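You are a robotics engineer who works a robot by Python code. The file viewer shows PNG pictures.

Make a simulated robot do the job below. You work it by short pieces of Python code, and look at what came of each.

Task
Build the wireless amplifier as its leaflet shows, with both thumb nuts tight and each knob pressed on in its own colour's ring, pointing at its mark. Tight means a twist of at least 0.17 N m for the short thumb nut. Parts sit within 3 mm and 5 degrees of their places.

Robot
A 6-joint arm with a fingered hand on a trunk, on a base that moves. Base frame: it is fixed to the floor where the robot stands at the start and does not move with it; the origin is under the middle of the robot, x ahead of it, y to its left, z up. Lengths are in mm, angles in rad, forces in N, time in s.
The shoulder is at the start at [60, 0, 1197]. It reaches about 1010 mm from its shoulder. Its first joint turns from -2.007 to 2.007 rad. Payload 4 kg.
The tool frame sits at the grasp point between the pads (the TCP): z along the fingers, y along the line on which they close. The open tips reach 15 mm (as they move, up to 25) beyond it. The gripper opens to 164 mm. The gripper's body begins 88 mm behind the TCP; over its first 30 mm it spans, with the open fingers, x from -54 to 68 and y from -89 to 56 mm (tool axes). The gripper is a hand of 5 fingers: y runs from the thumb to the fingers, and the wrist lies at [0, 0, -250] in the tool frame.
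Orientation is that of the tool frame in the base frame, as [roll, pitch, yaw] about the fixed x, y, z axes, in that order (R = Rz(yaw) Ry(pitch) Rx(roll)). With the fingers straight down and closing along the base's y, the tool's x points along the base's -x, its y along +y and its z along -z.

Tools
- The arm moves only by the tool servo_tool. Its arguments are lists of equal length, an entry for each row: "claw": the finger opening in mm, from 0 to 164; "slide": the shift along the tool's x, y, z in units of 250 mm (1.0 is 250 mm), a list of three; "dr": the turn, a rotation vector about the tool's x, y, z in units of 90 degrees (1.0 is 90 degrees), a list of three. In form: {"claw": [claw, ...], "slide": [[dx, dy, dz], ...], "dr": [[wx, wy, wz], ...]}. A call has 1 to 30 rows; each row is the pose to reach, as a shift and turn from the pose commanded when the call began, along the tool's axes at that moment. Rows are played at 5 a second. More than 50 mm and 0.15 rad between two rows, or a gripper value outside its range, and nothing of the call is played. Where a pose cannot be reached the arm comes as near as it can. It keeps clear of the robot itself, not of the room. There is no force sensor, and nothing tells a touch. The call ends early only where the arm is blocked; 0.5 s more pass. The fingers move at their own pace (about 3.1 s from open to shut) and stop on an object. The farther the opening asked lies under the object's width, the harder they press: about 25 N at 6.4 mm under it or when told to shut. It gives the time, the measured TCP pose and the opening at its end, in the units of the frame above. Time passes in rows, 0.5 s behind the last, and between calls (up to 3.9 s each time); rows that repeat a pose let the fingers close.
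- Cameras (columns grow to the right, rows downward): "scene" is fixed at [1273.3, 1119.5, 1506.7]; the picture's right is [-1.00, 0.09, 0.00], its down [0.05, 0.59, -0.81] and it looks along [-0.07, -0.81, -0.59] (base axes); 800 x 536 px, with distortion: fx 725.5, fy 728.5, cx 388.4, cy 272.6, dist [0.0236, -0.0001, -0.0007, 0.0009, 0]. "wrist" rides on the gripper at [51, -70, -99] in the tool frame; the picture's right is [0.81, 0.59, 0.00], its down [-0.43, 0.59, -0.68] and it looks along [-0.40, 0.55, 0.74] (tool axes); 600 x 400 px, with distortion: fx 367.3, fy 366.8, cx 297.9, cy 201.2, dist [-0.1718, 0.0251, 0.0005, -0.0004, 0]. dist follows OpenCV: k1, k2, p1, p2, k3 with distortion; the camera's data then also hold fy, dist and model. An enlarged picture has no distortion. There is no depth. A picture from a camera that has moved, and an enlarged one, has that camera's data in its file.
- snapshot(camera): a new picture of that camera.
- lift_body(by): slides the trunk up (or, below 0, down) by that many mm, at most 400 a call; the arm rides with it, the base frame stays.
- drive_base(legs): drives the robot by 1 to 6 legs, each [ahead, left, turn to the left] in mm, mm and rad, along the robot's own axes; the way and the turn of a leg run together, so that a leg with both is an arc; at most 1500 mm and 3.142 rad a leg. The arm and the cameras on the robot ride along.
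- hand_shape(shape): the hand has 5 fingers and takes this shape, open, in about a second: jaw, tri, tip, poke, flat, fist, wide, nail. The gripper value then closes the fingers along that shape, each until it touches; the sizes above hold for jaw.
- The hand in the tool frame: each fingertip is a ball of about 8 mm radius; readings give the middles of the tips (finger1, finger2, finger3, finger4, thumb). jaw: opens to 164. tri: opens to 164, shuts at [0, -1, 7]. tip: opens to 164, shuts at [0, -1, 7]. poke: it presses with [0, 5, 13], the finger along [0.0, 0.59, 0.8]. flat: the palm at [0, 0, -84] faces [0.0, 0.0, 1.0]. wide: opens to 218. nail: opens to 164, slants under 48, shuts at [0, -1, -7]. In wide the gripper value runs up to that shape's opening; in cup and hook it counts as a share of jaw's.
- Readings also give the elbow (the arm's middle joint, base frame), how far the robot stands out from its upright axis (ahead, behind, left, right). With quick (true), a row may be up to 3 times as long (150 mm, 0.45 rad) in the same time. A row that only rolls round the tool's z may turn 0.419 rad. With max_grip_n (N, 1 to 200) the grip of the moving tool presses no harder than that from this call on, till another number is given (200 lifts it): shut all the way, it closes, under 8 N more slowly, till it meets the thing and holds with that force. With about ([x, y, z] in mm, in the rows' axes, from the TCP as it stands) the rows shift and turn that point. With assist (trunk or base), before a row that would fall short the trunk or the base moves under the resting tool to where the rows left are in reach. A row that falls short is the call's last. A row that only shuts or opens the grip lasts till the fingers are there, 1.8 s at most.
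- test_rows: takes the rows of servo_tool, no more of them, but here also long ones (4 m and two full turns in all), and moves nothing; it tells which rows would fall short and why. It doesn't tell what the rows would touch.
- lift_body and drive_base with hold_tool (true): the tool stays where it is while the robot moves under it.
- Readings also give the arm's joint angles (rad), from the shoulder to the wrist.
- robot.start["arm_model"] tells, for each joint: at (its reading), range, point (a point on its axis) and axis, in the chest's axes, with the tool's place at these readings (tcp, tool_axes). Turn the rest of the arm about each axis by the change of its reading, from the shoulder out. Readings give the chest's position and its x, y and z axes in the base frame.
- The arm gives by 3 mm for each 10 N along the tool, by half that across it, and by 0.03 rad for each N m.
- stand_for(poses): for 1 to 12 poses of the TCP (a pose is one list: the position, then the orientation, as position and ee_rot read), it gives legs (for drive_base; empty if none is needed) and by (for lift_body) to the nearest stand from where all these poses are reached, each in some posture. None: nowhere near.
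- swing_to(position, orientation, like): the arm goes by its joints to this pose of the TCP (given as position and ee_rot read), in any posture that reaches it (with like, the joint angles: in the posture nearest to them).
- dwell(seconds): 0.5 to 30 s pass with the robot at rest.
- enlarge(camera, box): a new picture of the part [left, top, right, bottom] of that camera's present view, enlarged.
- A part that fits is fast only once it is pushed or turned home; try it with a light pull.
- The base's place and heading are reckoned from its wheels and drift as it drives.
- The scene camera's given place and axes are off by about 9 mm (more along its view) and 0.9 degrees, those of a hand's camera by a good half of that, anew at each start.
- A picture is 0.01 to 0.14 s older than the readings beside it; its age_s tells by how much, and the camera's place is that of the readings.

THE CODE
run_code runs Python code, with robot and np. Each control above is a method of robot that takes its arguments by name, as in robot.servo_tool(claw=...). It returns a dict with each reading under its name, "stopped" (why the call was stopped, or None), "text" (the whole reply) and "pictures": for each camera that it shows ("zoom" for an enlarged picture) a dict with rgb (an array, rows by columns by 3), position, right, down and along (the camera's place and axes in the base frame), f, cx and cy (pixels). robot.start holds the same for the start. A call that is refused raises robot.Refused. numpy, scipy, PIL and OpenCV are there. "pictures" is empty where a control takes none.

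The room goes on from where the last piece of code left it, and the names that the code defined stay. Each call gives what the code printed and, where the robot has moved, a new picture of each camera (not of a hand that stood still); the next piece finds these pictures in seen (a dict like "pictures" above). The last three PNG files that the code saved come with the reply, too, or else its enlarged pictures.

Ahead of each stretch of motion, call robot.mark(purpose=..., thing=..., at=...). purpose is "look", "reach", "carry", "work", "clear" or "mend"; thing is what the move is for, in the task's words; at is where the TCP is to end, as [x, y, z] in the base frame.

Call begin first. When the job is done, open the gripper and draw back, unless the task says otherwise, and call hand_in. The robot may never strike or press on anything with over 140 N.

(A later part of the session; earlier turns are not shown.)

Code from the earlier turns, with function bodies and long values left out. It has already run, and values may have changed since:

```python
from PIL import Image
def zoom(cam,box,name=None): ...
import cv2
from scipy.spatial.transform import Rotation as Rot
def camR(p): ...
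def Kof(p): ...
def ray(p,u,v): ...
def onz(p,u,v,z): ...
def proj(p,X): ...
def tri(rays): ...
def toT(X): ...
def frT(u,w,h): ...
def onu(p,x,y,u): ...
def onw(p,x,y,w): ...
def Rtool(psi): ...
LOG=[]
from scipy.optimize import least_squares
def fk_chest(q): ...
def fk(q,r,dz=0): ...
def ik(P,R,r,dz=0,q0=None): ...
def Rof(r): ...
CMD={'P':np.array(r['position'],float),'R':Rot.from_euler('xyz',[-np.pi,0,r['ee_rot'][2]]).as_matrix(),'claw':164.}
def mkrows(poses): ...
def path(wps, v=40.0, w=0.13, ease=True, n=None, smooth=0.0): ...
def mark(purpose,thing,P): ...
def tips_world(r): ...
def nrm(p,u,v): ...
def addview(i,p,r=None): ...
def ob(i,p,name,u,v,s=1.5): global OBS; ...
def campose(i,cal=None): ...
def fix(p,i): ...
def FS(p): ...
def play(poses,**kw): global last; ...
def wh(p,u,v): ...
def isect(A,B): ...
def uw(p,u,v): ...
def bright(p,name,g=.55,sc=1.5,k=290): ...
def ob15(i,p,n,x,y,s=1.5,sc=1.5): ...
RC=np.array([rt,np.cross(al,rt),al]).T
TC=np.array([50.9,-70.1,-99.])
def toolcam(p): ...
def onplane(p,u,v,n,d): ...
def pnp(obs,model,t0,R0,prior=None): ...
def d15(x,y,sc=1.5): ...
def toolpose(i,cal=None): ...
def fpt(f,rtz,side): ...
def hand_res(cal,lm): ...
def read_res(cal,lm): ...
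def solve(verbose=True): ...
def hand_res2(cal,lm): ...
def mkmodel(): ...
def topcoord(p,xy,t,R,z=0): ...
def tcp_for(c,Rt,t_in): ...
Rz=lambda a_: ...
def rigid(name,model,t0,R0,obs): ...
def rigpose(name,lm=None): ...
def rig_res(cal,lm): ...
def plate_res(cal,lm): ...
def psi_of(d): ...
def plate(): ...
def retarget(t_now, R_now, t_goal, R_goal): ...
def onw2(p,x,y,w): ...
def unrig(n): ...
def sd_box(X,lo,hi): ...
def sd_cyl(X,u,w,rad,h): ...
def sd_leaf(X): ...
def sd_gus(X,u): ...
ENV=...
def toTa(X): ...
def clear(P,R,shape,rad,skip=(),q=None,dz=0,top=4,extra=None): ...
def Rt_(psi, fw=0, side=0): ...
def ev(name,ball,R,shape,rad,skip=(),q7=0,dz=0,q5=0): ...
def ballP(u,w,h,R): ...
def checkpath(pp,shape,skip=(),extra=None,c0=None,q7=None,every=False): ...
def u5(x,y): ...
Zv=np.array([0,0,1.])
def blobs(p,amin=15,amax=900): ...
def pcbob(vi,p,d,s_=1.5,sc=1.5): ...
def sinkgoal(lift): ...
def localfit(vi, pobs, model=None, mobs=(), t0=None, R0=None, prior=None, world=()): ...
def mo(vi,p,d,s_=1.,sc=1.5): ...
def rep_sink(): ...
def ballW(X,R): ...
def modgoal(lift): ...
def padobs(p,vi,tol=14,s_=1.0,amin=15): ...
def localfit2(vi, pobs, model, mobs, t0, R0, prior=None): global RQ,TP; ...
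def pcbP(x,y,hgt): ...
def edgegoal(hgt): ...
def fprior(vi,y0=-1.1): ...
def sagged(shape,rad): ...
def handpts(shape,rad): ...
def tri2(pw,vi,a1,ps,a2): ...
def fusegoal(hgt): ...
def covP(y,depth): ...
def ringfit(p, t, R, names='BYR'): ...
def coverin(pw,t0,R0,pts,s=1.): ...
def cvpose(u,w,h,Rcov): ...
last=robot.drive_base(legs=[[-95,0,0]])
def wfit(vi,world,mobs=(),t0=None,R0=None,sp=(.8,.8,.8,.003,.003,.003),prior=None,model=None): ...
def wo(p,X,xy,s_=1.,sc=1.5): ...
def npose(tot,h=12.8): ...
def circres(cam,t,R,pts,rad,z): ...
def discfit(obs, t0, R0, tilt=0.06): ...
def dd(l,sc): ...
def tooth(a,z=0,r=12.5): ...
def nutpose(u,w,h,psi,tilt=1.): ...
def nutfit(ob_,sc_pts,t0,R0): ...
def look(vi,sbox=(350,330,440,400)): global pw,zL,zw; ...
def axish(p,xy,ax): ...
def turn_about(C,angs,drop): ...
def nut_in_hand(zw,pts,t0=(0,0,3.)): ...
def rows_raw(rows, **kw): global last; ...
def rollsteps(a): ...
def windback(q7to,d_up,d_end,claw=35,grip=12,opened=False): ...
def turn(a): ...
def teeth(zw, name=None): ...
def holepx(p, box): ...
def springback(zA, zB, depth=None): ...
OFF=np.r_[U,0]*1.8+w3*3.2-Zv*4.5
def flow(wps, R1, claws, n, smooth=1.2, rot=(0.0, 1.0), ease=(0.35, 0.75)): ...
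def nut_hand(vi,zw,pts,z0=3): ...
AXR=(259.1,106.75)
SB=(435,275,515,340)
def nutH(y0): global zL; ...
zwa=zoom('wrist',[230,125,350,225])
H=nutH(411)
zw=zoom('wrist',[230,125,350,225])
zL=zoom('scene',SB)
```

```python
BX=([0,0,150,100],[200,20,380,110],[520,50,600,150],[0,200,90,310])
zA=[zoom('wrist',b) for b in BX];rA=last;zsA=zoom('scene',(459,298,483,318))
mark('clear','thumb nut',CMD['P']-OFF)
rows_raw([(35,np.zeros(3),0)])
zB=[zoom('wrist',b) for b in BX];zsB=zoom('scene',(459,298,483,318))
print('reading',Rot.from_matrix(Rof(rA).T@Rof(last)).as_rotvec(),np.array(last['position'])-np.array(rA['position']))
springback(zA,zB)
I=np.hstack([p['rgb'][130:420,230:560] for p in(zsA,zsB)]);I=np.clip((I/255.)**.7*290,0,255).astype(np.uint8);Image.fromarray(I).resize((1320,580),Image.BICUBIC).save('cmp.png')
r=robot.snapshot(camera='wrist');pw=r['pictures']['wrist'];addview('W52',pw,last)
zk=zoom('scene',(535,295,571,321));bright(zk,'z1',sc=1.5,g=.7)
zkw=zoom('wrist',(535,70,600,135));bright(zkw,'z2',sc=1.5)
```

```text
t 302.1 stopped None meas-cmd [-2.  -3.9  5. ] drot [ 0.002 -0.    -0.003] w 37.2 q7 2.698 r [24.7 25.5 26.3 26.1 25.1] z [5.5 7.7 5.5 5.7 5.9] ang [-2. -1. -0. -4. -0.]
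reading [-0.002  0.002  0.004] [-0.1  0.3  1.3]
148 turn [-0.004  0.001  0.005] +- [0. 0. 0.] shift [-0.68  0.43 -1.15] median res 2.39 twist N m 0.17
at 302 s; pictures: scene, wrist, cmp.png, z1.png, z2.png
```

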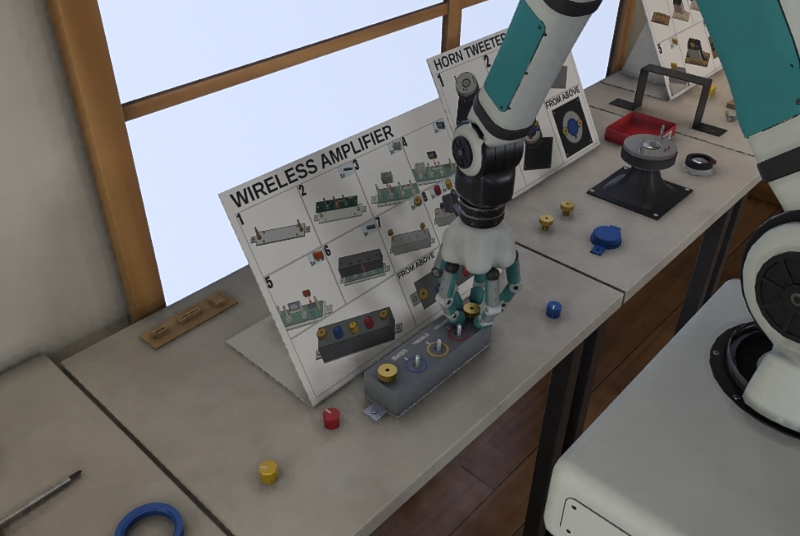

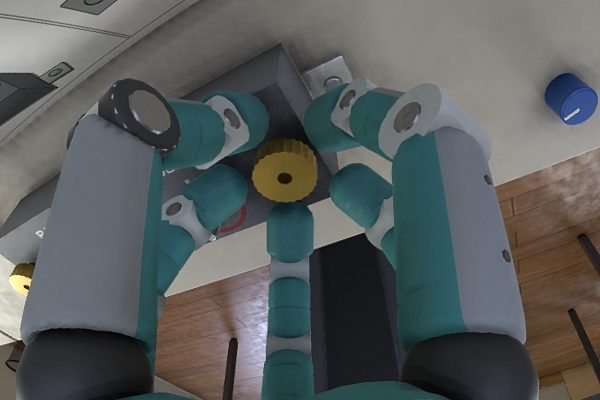

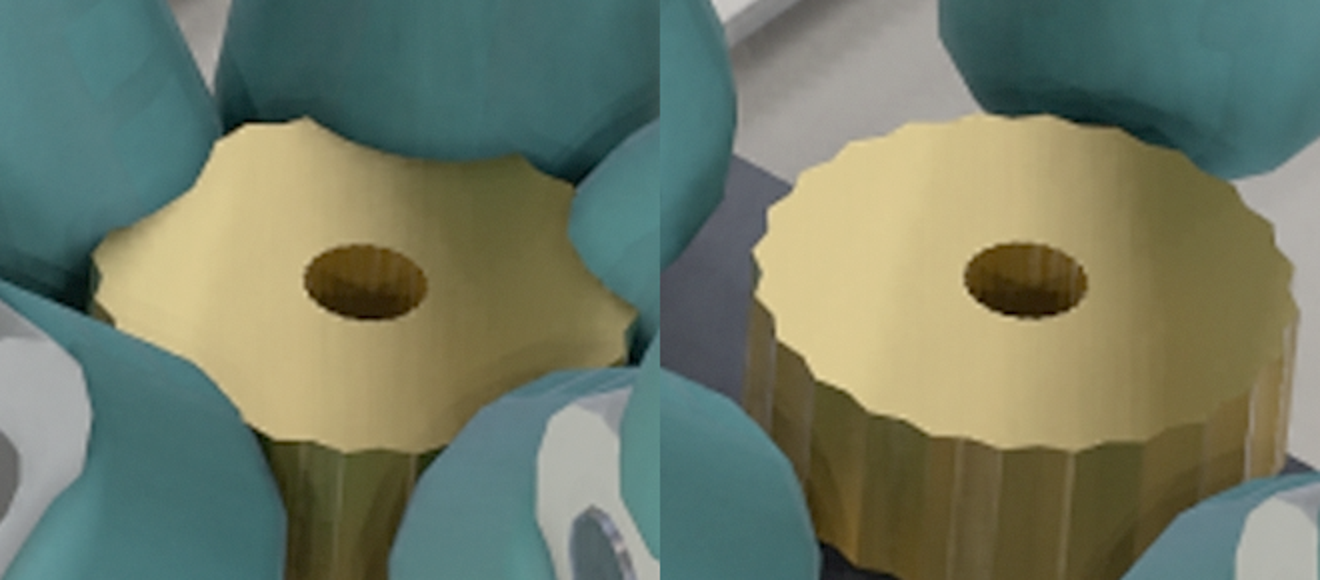

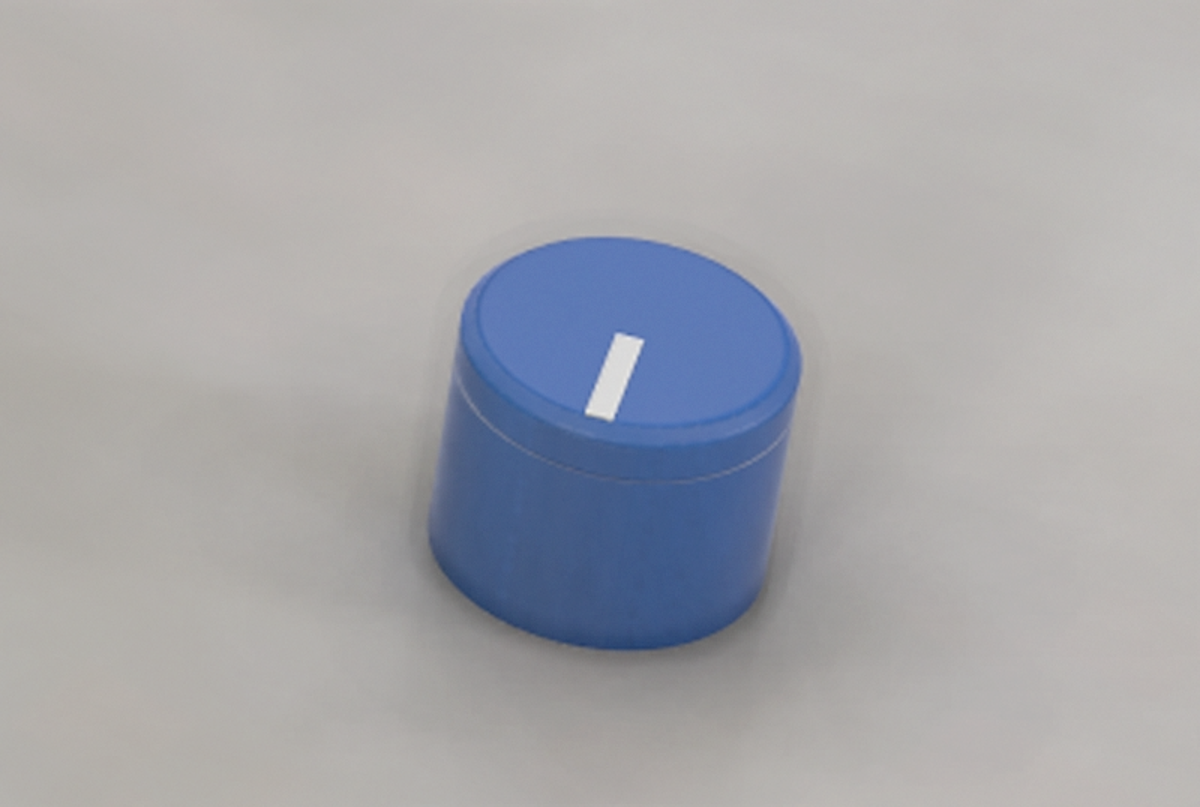

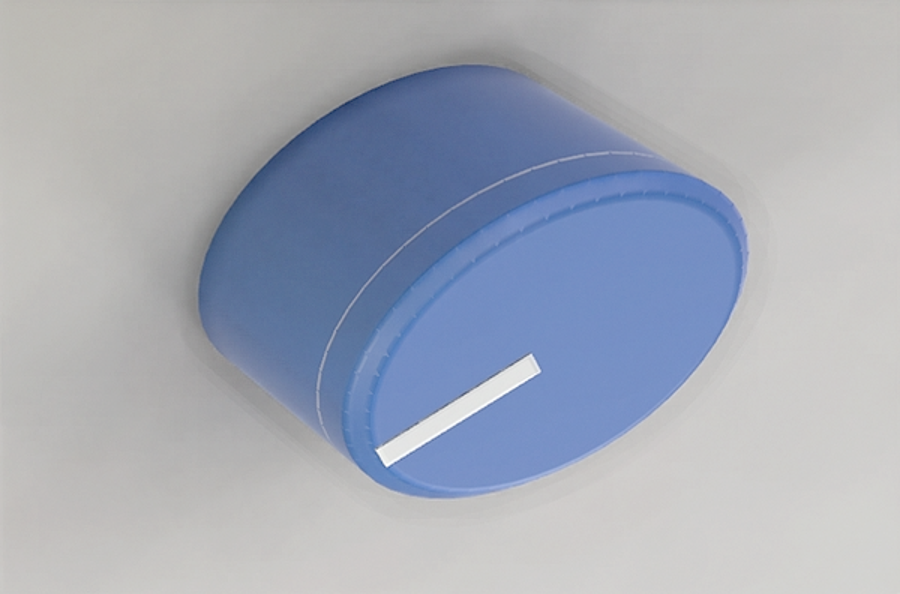

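```python
mark('work','thumb nut',CMD['P']-OFF+Zv*1.8)
rows_raw([(35,Zv*1.8,0)])
zB2=[zoom('wrist',b) for b in BX];springback(zA,zB2);rB=last
rows_raw([(0,np.zeros(3),0)],max_grip_n=25)
zw0=zoom('wrist',[230,125,350,225]);bright(zw0,'z1',sc=2)
rows_raw([(0,np.zeros(3),a) for a in(.04,.11,.18,.23)])
zw=zoom('wrist',[230,125,350,225]);bright(zw,'z2',sc=2)
zsC=zoom('scene',(459,298,483,318))
I=np.hstack([p['rgb'][130:420,230:560] for p in(zsB,zsC)]);I=np.clip((I/255.)**.7*290,0,255).astype(np.uint8);Image.fromarray(I).resize((1320,580),Image.BICUBIC).save('cmp.png')
```

```text
t 302.7 stopped None meas-cmd [-1.9 -4.3  4.8] drot [ 0.004  0.001 -0.002] w 36.8 q7 2.7 r [24.7 26.  26.  25.3 25.1] z [5.5 7.1 7.5 6.9 5.9] ang [-2. -0. -1.  1. -0.]
158 turn [-0.005  0.     0.005] +- [0. 0. 0.] shift [-1.08 -0.07 -2.67] median res 2.41 twist N m 0.18
t 304.1 stopped None meas-cmd [-1.5 -3.2  4. ] drot [ 0.002  0.001 -0.002] w 21.1 q7 2.7 r [17.3 16.5 17.  17.6 18.8] z [6.2 5.1 6.2 5.1 6. ] ang [ 3. -1.  4. -1. -3.]
t 305.4 stopped None meas-cmd [ 0.2 -3.5  3.4] drot [ 0.001  0.003 -0.008] w 21.9 q7 2.934 r [17.1 17.  16.7 17.4 17.1] z [5.3 5.8 6.  6.7 4.7] ang [-11.  -3.  -5.  -9.   1.]
at 305 s; pictures: scene, wrist, z1.png, z2.png, cmp.png
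```

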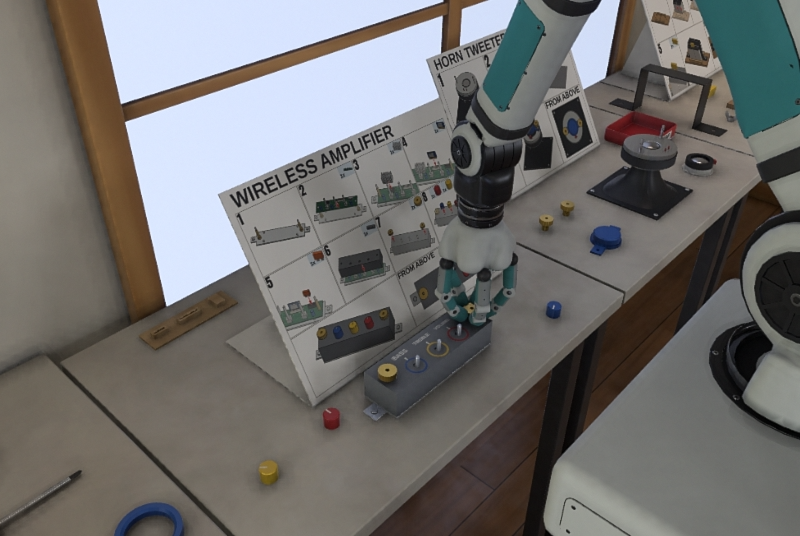

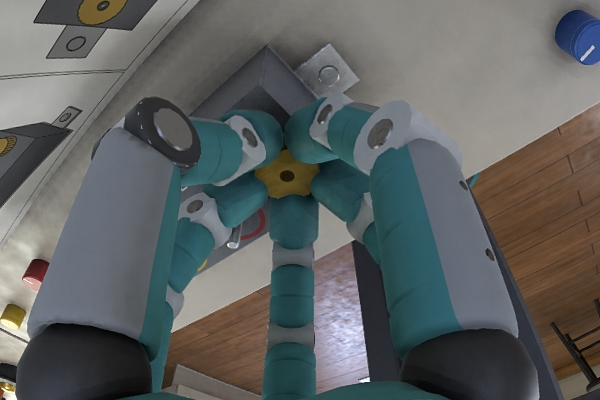

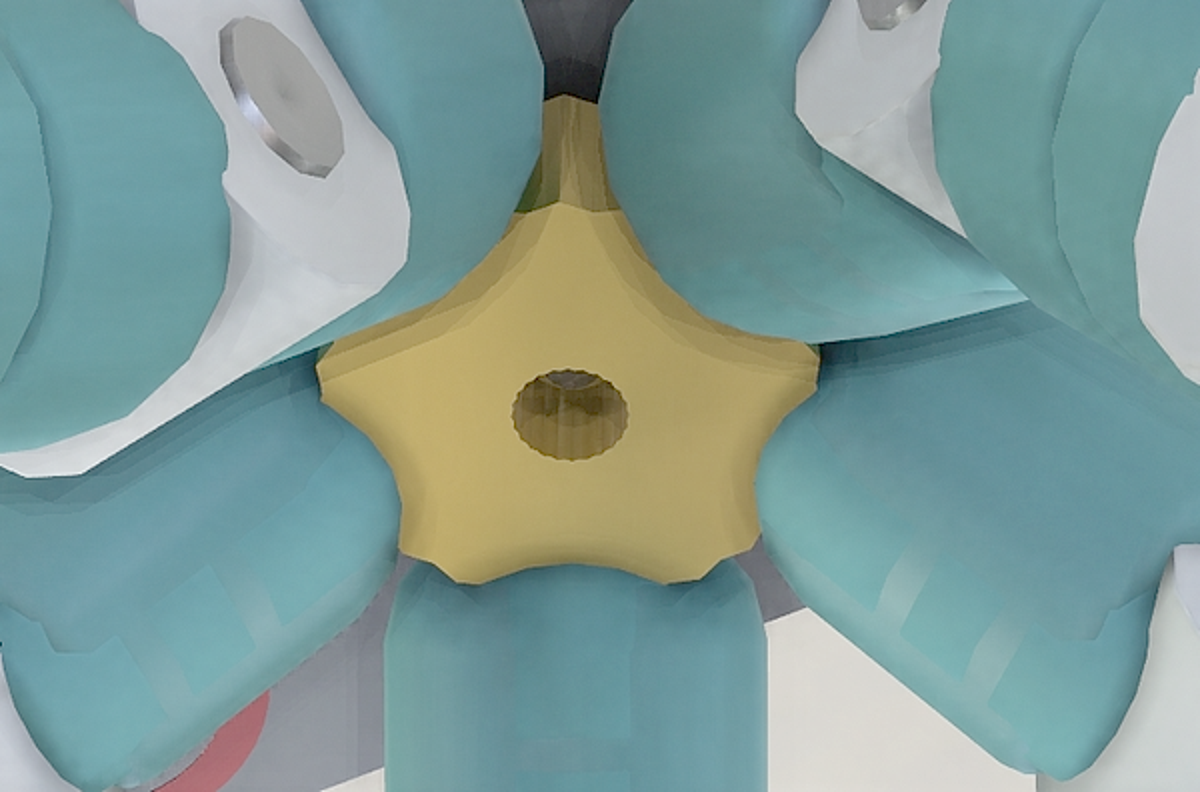

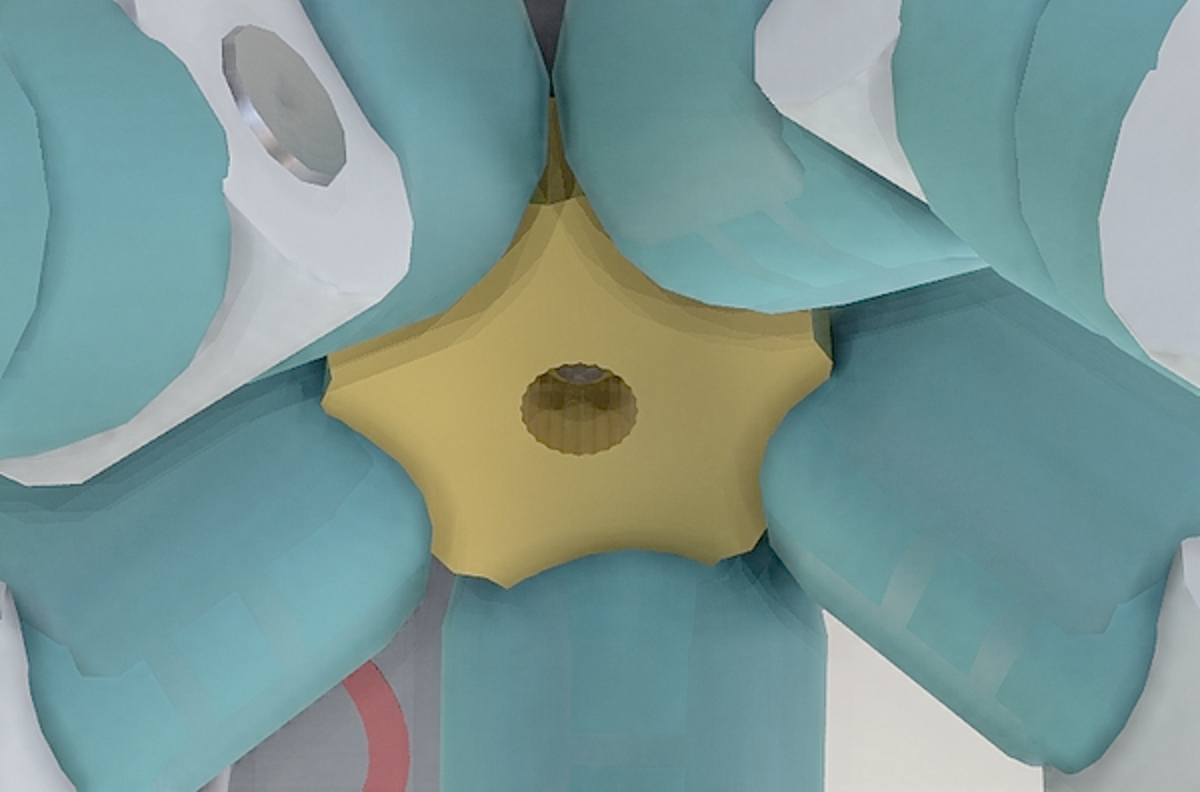

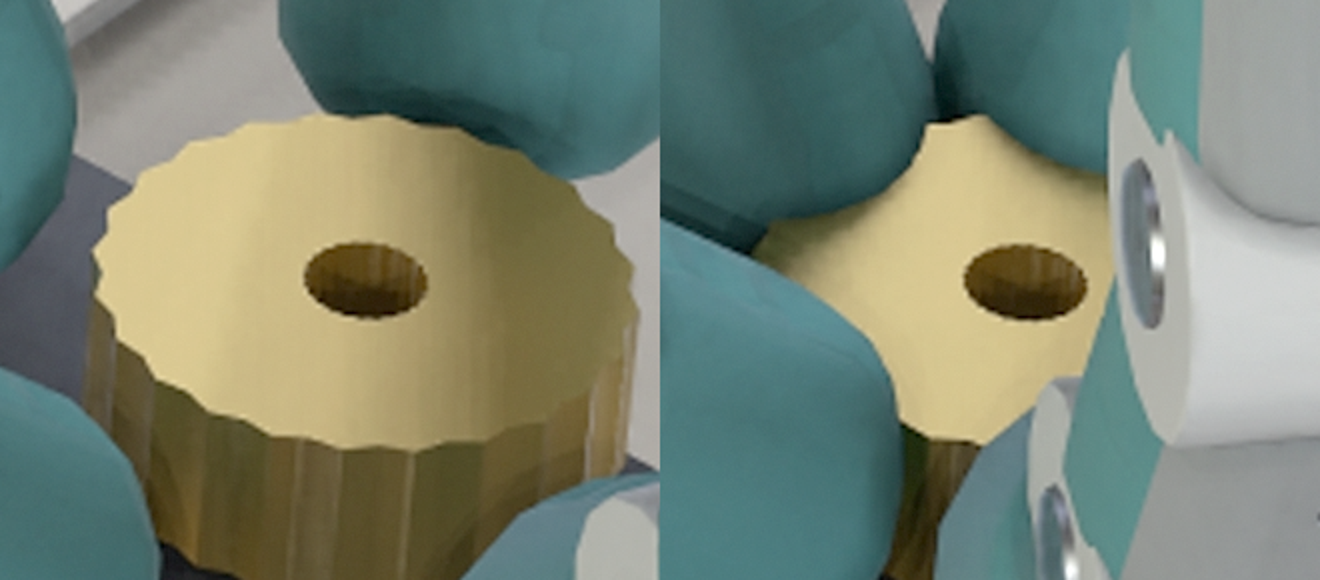

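```python
def springback(zA,zB,regions):
    A=[];B=[]
    for a,b in zip(zA,zB):
        ga,gb=[cv2.GaussianBlur(cv2.cvtColor(p['rgb'],cv2.COLOR_RGB2GRAY),(0,0),1.2) for p in(a,b)]
        p0=cv2.goodFeaturesToTrack(ga,150,.03,8)
        if p0 is None: continue
        p1,st,er_=cv2.calcOpticalFlowPyrLK(ga,gb,p0,None,winSize=(25,25),maxLevel=3);p2,st2,_=cv2.calcOpticalFlowPyrLK(gb,ga,p1,None,winSize=(25,25),maxLevel=3)
        for x,y,z_,s in zip(p0[:,0],p1[:,0],p2[:,0],st[:,0]&st2[:,0]):
            da=camR(a).T@ray(a,*x)[1];q=cv2.projectPoints(da[None],np.zeros(3),np.zeros(3),Kof(pw),np.array(pw['dist'],float))[0][0,0]
            if s and np.linalg.norm(x-z_)<.3 and 14<x[0]<ga.shape[1]-14 and 14<x[1]<ga.shape[0]-14 and any(l<=q[0]<=r_ and t<=q[1]<=b_ for l,t,r_,b_ in regions):
                A.append(da);B.append(camR(b).T@ray(b,*y)[1])
    A=np.array(A)@RC.T;B=np.array(B)@RC.T
    Rw=camR(zA[0])@RC.T;cam=np.array(zA[0]['position']);dist=[]
    for d in A@Rw.T:
        ks=np.linspace(60,700,321);X=toTa(cam+ks[:,None]*d);dm=np.min([ENV[n](X) for n in('leaflet','table','cover','blue','red','yellow')],0);i=np.argmax(dm<1) if (dm<1).any() else -1;dist.append(ks[i])
    X=TC+A*np.array(dist)[:,None]
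    def f(x):
        Y=(X-x[3:])@Rot.from_rotvec(x[:3]).as_matrix()-TC;Y/=np.linalg.norm(Y,axis=1)[:,None];return np.r_[((Y-B)/3e-4).ravel(),x[3:]/1.5]
    s=least_squares(f,np.zeros(6),x_scale=[.001]*3+[1]*3,loss='cauchy');sd=np.sqrt(np.diag(np.linalg.inv(s.jac.T@s.jac)))
    print(len(A),'mrad',(s.x[:3]*1e3).round(1),'+-',(sd[:3]*1e3).round(1),'shift',s.x[3:].round(2),'median res',np.median(np.abs(s.fun)).round(2),'twist N m',round(s.x[2]/.03,2))
RG=[(0,0,170,72),(0,72,70,160),(215,20,380,78),(540,50,600,150),(0,255,20,310)]
springback(zA,zB,RG);springback(zA,zB2,RG)
BX2=([0,0,150,100],[0,90,100,180],[220,20,380,110],[530,0,600,80],[0,245,70,340]);RG2=[(0,0,170,72),(0,72,75,180),(215,20,380,76),(540,0,600,90),(0,250,32,335)]
zA2=[zoom('wrist',b) for b in BX2]
rows_raw([(35,np.zeros(3),0)])
zB3=[zoom('wrist',b) for b in BX2];springback(zA2,zB3,RG2)
zsD=zoom('scene',(459,298,483,318))
I=np.hstack([p['rgb'][130:420,230:560] for p in(zsB,zsD)]);I=np.clip((I/255.)**.7*290,0,255).astype(np.uint8);Image.fromarray(I).resize((1320,580),Image.BICUBIC).save('cmp.png')
```

```text
34 mrad [-4.1 -0.2  5.3] +- [0.8 0.2 0.2] shift [-0.61  0.31 -1.3 ] median res 0.8 twist N m 0.18
37 mrad [-4.9 -2.7  6. ] +- [0.7 0.2 0.1] shift [-0.85 -0.13 -2.76] median res 0.53 twist N m 0.2
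t 306.9 stopped None meas-cmd [-1.2 -4.2  5. ] drot [ 0.001  0.005 -0.005] w 35.8 q7 2.939 r [25.7 24.7 25.8 25.9 25.1] z [7.4 6.8 7.  6.8 6. ] ang [ 1.  0.  1.  0. -1.]
67 mrad [0.8 0.8 3.1] +- [0.5 0.2 0.2] shift [ 0.76 -0.39 -1.15] median res 0.31 twist N m 0.1
at 307 s; pictures: scene, wrist, cmp.png
```

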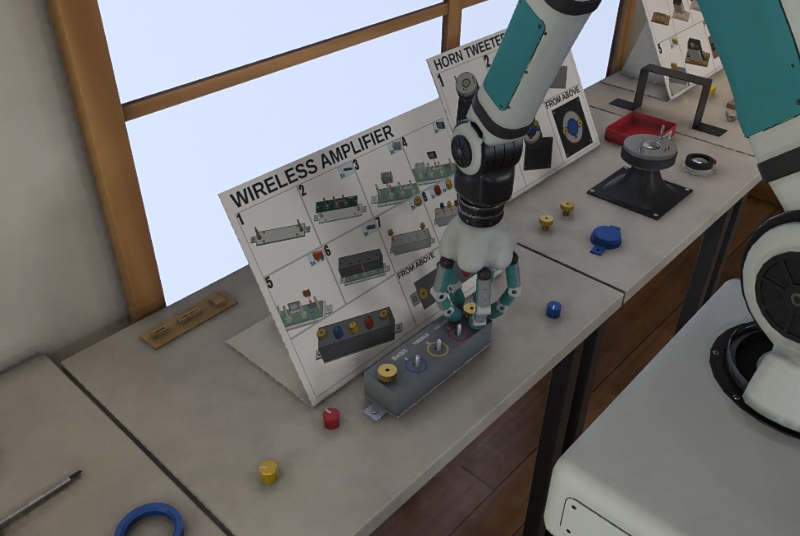

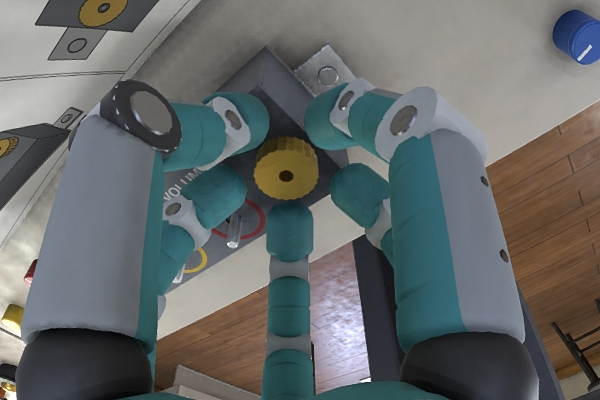

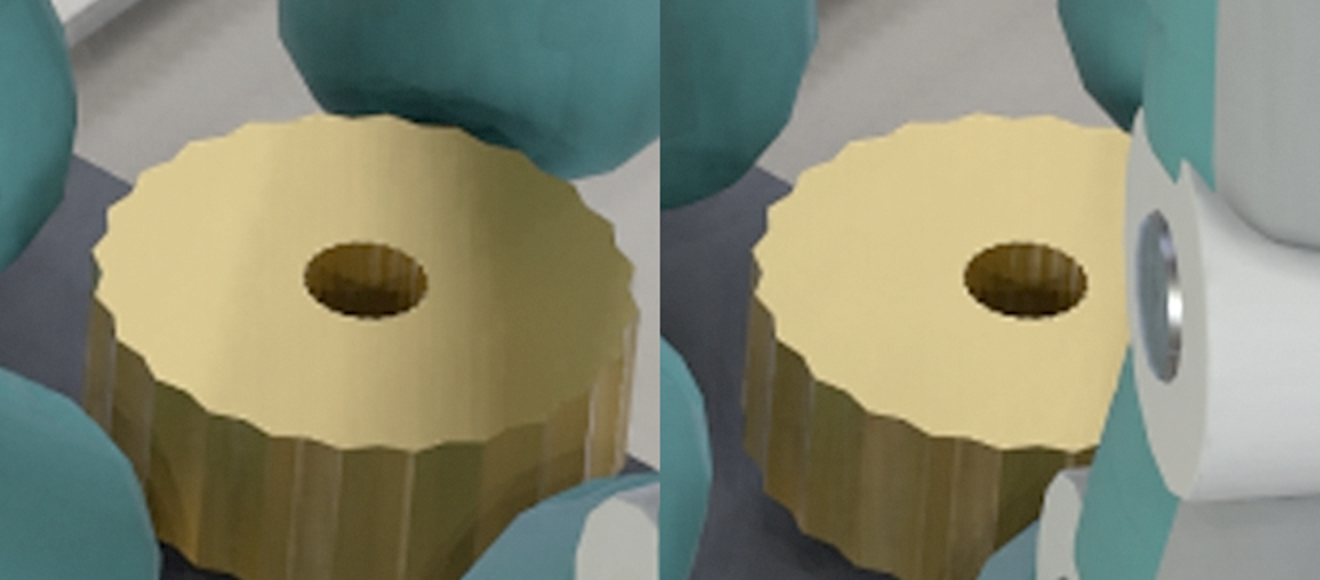

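```python
mark('work','thumb nut',CMD['P']-OFF-Zv*1.9)
windback(1.42,Zv*3,-Zv*1.9,grip=200,opened=True)
zw0=zoom('wrist',[230,125,350,225]);bright(zw0,'z1',sc=2)
rows_raw([(0,np.zeros(3),a) for a in(.04,.11,.18,.24)])
zw1=zoom('wrist',[230,125,350,225]);bright(zw1,'z2',sc=2)
zsE=zoom('scene',(459,298,483,318))
I=np.hstack([p['rgb'][130:420,230:560] for p in(zsD,zsE)]);I=np.clip((I/255.)**.7*290,0,255).astype(np.uint8);Image.fromarray(I).resize((1320,580),Image.BICUBIC).save('cmp.png')
```

```text
t 310.2 stopped None meas-cmd [-1.4 -3.1  3.9] drot [-0.002  0.003 -0.001] w 18.4 q7 1.424 r [17.1 15.5 15.3 17.4 17.3] z [7.8 6.8 6.3 6.4 7.2] ang [ 5. -2. -3.  2.  0.]
t 311.6 stopped None meas-cmd [-1.3 -3.4  3.9] drot [-0.     0.001 -0.004] w 18.4 q7 1.651 r [17.7 16.1 16.2 15.9 18.1] z [7.2 6.  6.1 6.5 6.6] ang [ -8. -12. -15.  -7.  -0.]
at 312 s; pictures: scene, wrist, z1.png, z2.png, cmp.png
```

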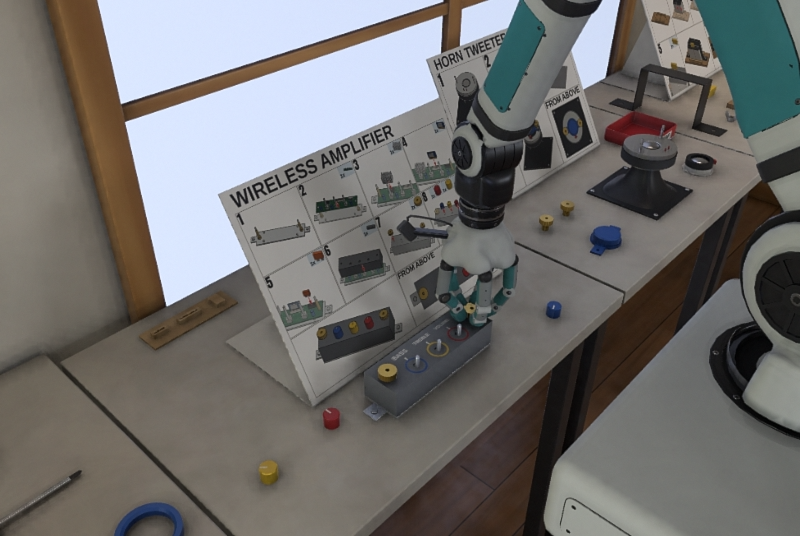

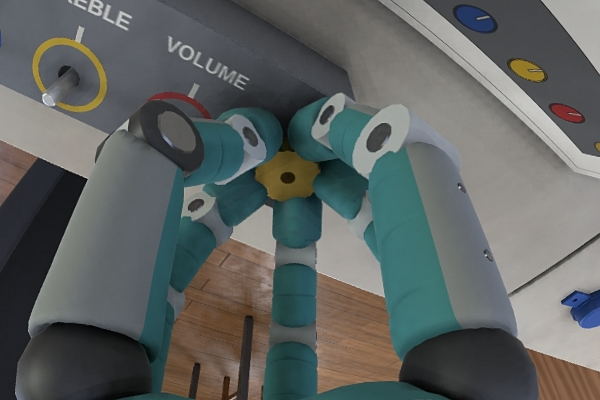

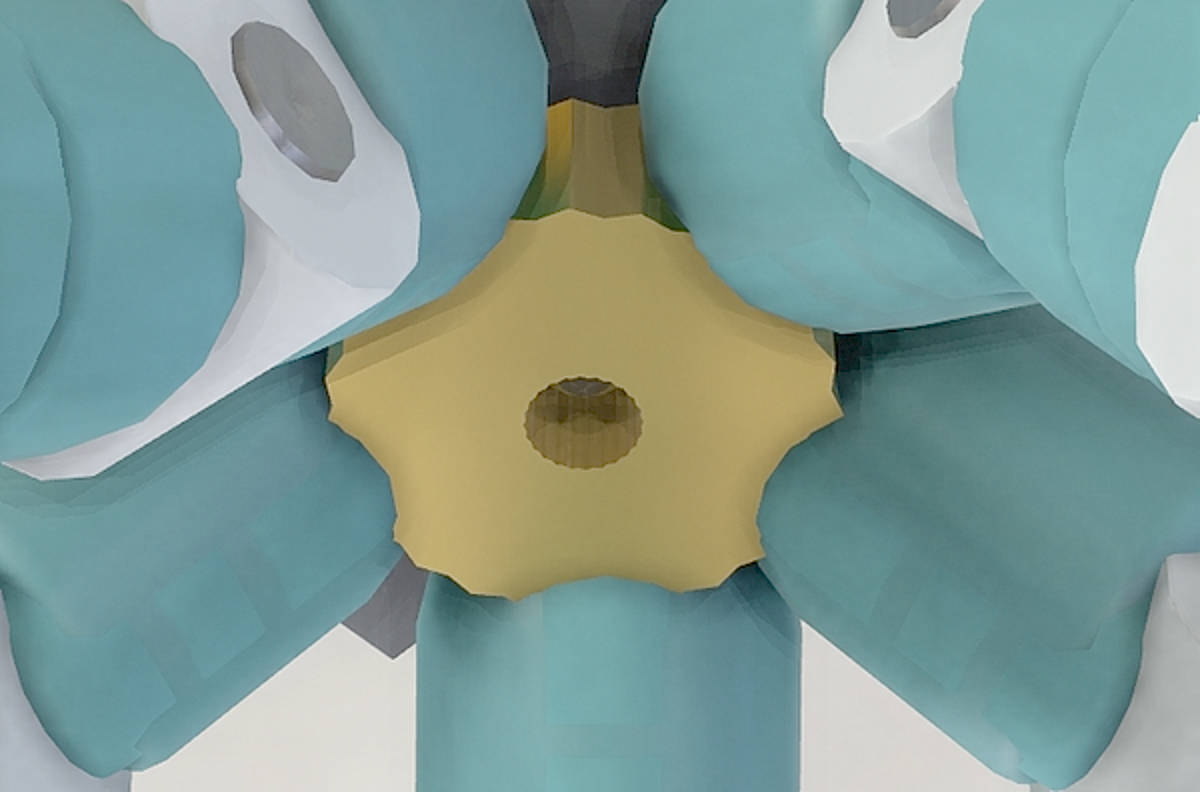

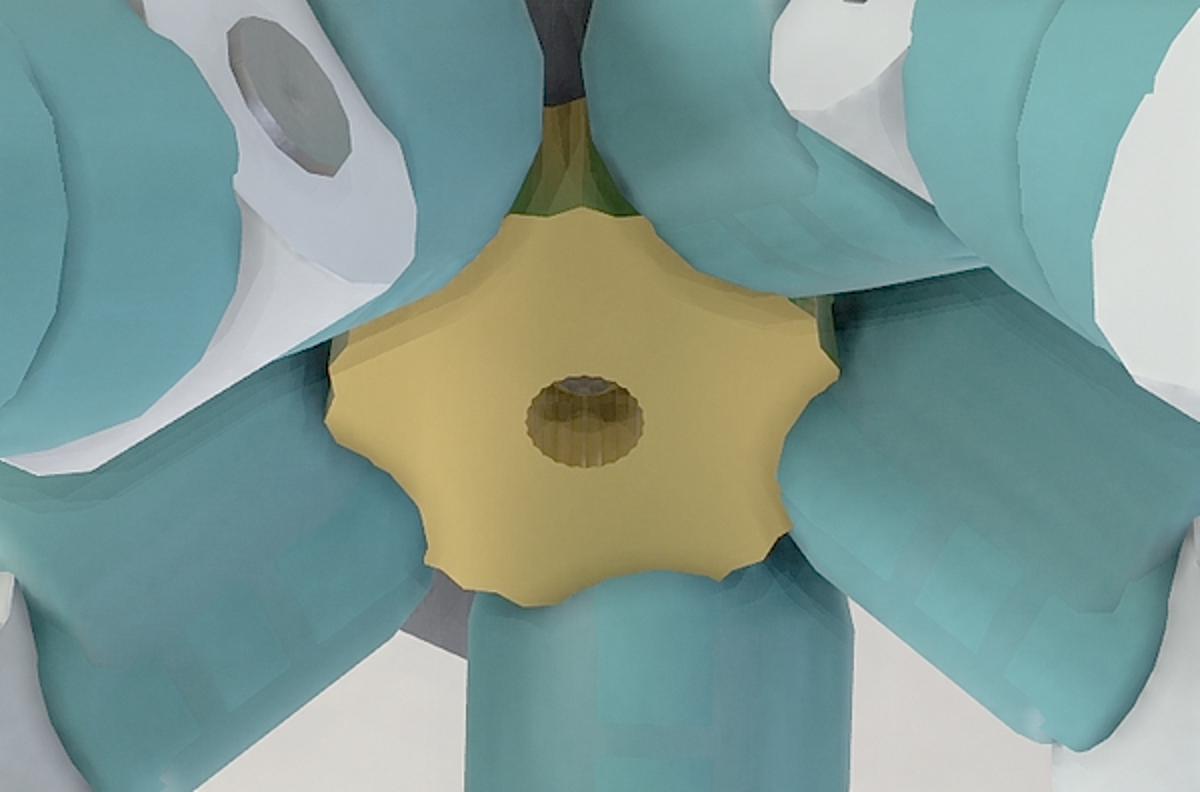

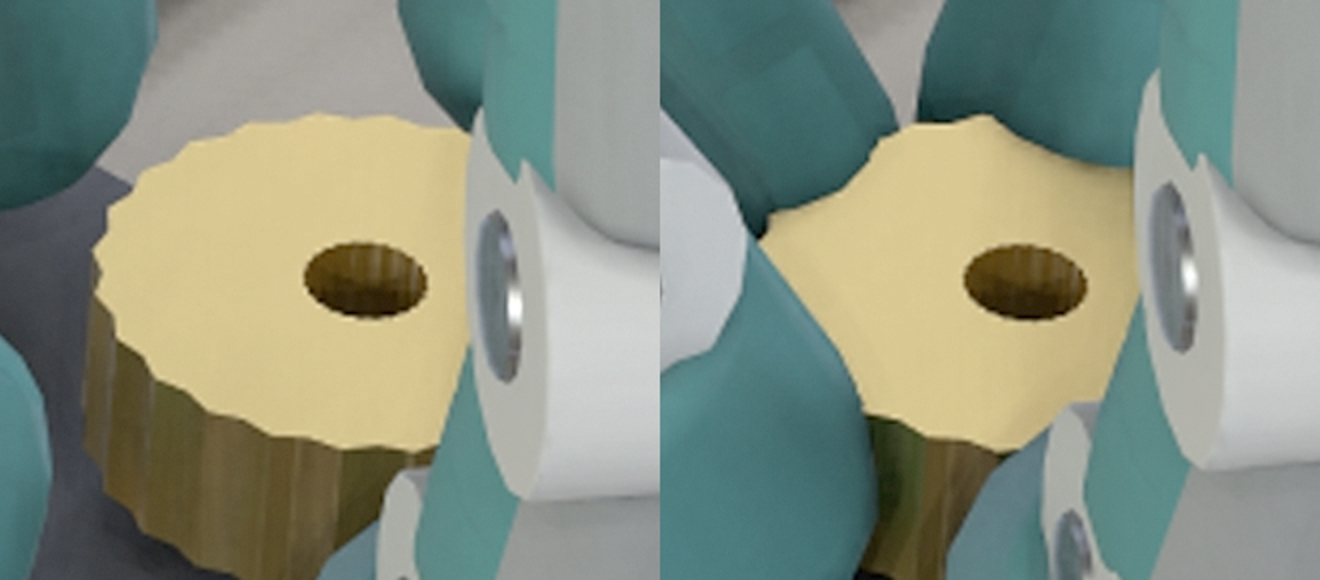

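```python
for r_ in LOG:
    if r_['t']>225 and not(245<r_['t']<289):
        print(r_['t'],r_['joint angles'],toT(r_['position']).round(1),'yaw',round(psi_of(Rof(r_)[:,0]),4),'sum',round(psi_of(Rof(r_)[:,0])+r_['joint angles'][0]+r_['joint angles'][6]+r_['joint angles'][4]*np.cos(r_['joint angles'][5]),4),r_['width'])
```

```text
226.3 [-0.108, 0.581, 0.0, 2.15, -0.002, 0.41, -2.889] [435.8 105.1  65.4] yaw 3.0123 sum 0.0135 22.2
229.8 [-0.108, 0.581, 0.0, 2.15, -0.01, 0.41, 2.913] [435.4 105.2  65. ] yaw -2.7819 sum 0.0139 21.4
236.1 [-0.108, 0.576, 0.0, 2.155, -0.003, 0.403, -2.897] [435.8 105.9  65.7] yaw 3.0233 sum 0.0155 18.7
239.8 [-0.112, 0.579, 0.0, 2.152, -0.014, 0.403, 1.651] [434.7 106.4  65.3] yaw -1.5139 sum 0.0122 18.4
240.4 [-0.112, 0.579, 0.0, 2.152, -0.016, 0.405, 1.742] [434.9 106.4  65.4] yaw -1.6019 sum 0.0134 18.3
241.6 [-0.11, 0.581, 0.0, 2.15, -0.01, 0.405, 1.932] [436.7 104.9  65.1] yaw -1.7969 sum 0.0159 18.8
242.8 [-0.11, 0.583, 0.0, 2.15, -0.012, 0.407, 1.941] [434.8 105.4  64.1] yaw -1.8099 sum 0.0101 39.0
290.3 [0.3, 0.606, 0.0, 2.1, 0.002, 0.428, 2.925] [258.8 106.8  64.8] yaw 3.0693 sum 6.2961 20.0
296.4 [0.302, 0.604, 0.0, 2.1, -0.003, 0.436, -2.501] [258.7 105.5  64.8] yaw 2.2161 sum 0.0144 18.0
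299.6 [0.302, 0.606, 0.0, 2.101, 0.0, 0.428, 2.447] [258.3 105.7  62.7] yaw -2.7359 sum 0.0131 19.0
300.9 [0.305, 0.607, 0.0, 2.098, 0.009, 0.433, 2.686] [258.1 106.   63.9] yaw -2.9869 sum 0.0123 18.9
302.1 [0.304, 0.604, 0.0, 2.098, 0.003, 0.435, 2.698] [258.3 105.7  65.2] yaw -2.9909 sum 0.0138 37.2
302.7 [0.302, 0.6, 0.0, 2.1, 0.003, 0.438, 2.7] [258.3 105.4  66.8] yaw -2.9919 sum 0.0128 36.8
304.1 [0.302, 0.602, 0.0, 2.1, 0.005, 0.438, 2.7] [258.7 106.4  66. ] yaw -2.9919 sum 0.0146 21.1
305.4 [0.3, 0.602, 0.0, 2.1, -0.003, 0.438, 2.934] [260.5 106.2  65.4] yaw 3.0673 sum 6.2986 21.9
306.9 [0.3, 0.6, 0.0, 2.1, -0.005, 0.44, 2.939] [259.  105.5  67. ] yaw 3.0643 sum 6.2988 35.8
310.2 [0.3, 0.606, 0.0, 2.101, -0.007, 0.429, 1.424] [258.8 106.5  64. ] yaw -1.7039 sum 0.0137 18.4
311.6 [0.302, 0.606, 0.0, 2.1, 0.002, 0.433, 1.651] [259.  106.3  64. ] yaw -1.9409 sum 0.0139 18.4
at 312 s; pictures: none, as the robot has not moved
```

```python
S=[zsE];Wz=[zw1]
for k in range(2):
    rows_raw([(0,np.zeros(3),a) for a in(.07,.14)])
    S.append(zoom('scene',(459,298,483,318)));Wz.append(zoom('wrist',[230,125,350,225]))
def strip(L,sl,name,sc=2):
    I=np.hstack([p['rgb'][sl] for p in L]);I=np.clip((I/255.)**.65*290,0,255).astype(np.uint8);Image.fromarray(I).resize((int(I.shape[1]*sc),int(I.shape[0]*sc)),Image.BICUBIC).save(name+'.png')
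strip(S,np.s_[150:400,250:520],'cmp');strip(Wz,np.s_[60:340,150:440],'cmp2')
```

```text
t 313.0 stopped None meas-cmd [-1.7 -2.8  4.1] drot [ 0.004  0.001 -0.012] w 18.7 q7 1.777 r [15.9 15.8 16.7 16.7 18.1] z [7.2 5.5 5.8 6.9 6.6] ang [ -9. -10.   8.  -5.  -0.]
t 313.7 stopped None meas-cmd [-1.5 -2.8  4.2] drot [ 0.001  0.005 -0.011] w 18.7 q7 1.929 r [17.5 16.6 16.7 15.9 18.1] z [6.7 6.2 5.8 6.  6.6] ang [-4. -8.  8. -2. -0.]
at 314 s; pictures: scene, wrist, cmp.png, cmp2.png
```

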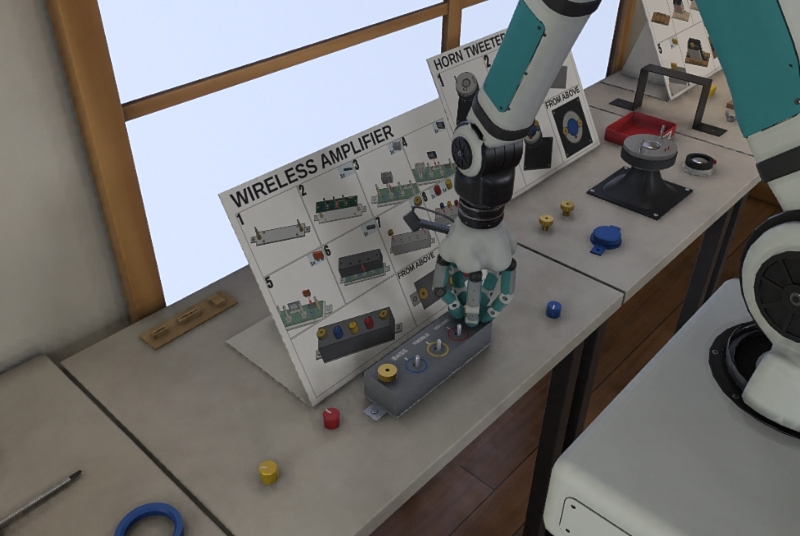

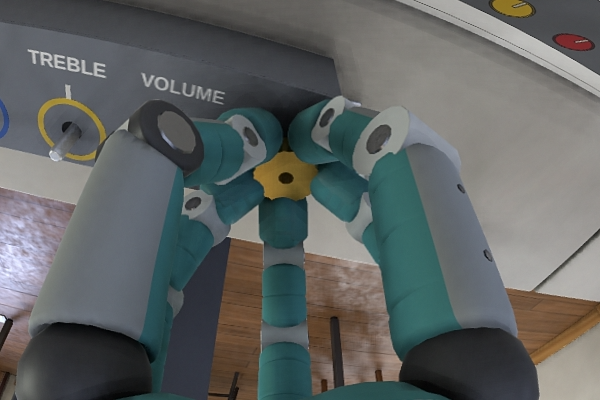

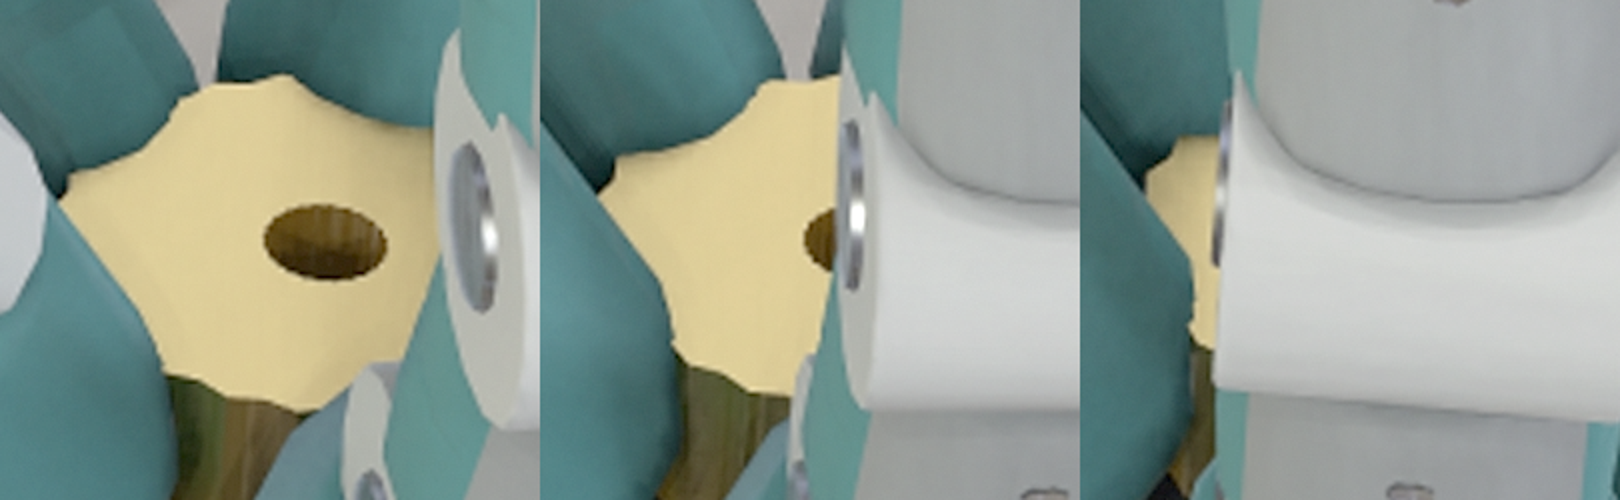

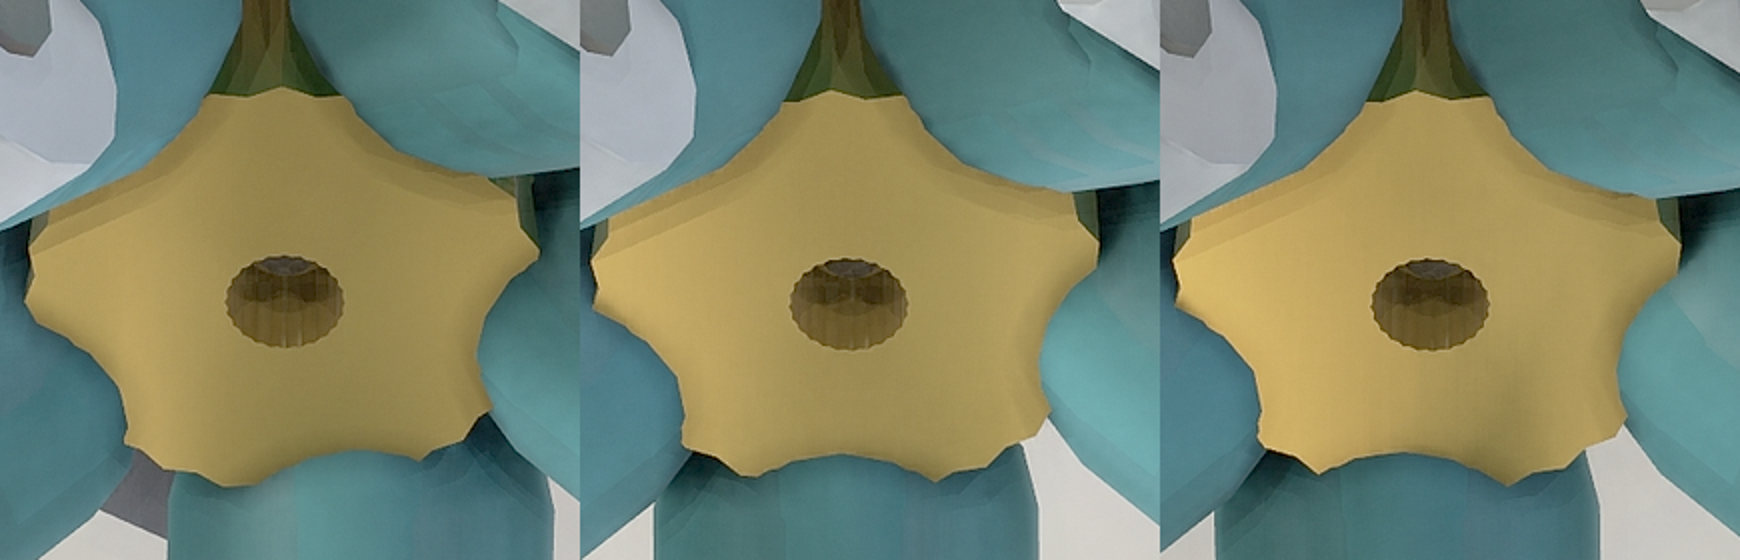

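```python
BX3=([20,30,130,115],[130,55,250,115],[300,45,370,100],[480,0,600,70]);RG3=[(20,30,120,110),(135,55,230,100),(315,45,370,90),(480,0,600,70)]
zA3=[zoom('wrist',b) for b in BX3];rA=last
mark('clear','thumb nut',CMD['P']-OFF)
rows_raw([(34,np.zeros(3),0)])
zB4=[zoom('wrist',b) for b in BX3];springback(zA3,zB4,RG3);print('reading',Rot.from_matrix(Rof(rA).T@Rof(last)).as_rotvec())
zr=zoom('scene',(313,402,349,434));bright(zr,'z1',sc=1.5,g=.7)
zy=zoom('scene',(248,455,288,489));bright(zy,'z2',sc=1.5,g=.7)
zlf=zoom('scene',(405,240,495,312));bright(zlf,'z3',sc=1.5,g=.7)
```

```text
t 316.0 stopped None meas-cmd [-1.5 -2.9  5.9] drot [-0.002  0.003  0.002] w 35.1 q7 1.943 r [24.6 26.5 24.7 25.4 25.3] z [6.1 6.6 5.7 6.8 7. ] ang [-0.  2.  0. -2.  1.]
83 mrad [ 0.4  1.  13.1] +- [1.5 1.2 0.2] shift [ 0.01 -0.31 -0.72] median res 0.19 twist N m 0.44
reading [-0.002 -0.002  0.013]
at 316 s; pictures: scene, wrist, z1.png, z2.png, z3.png
```

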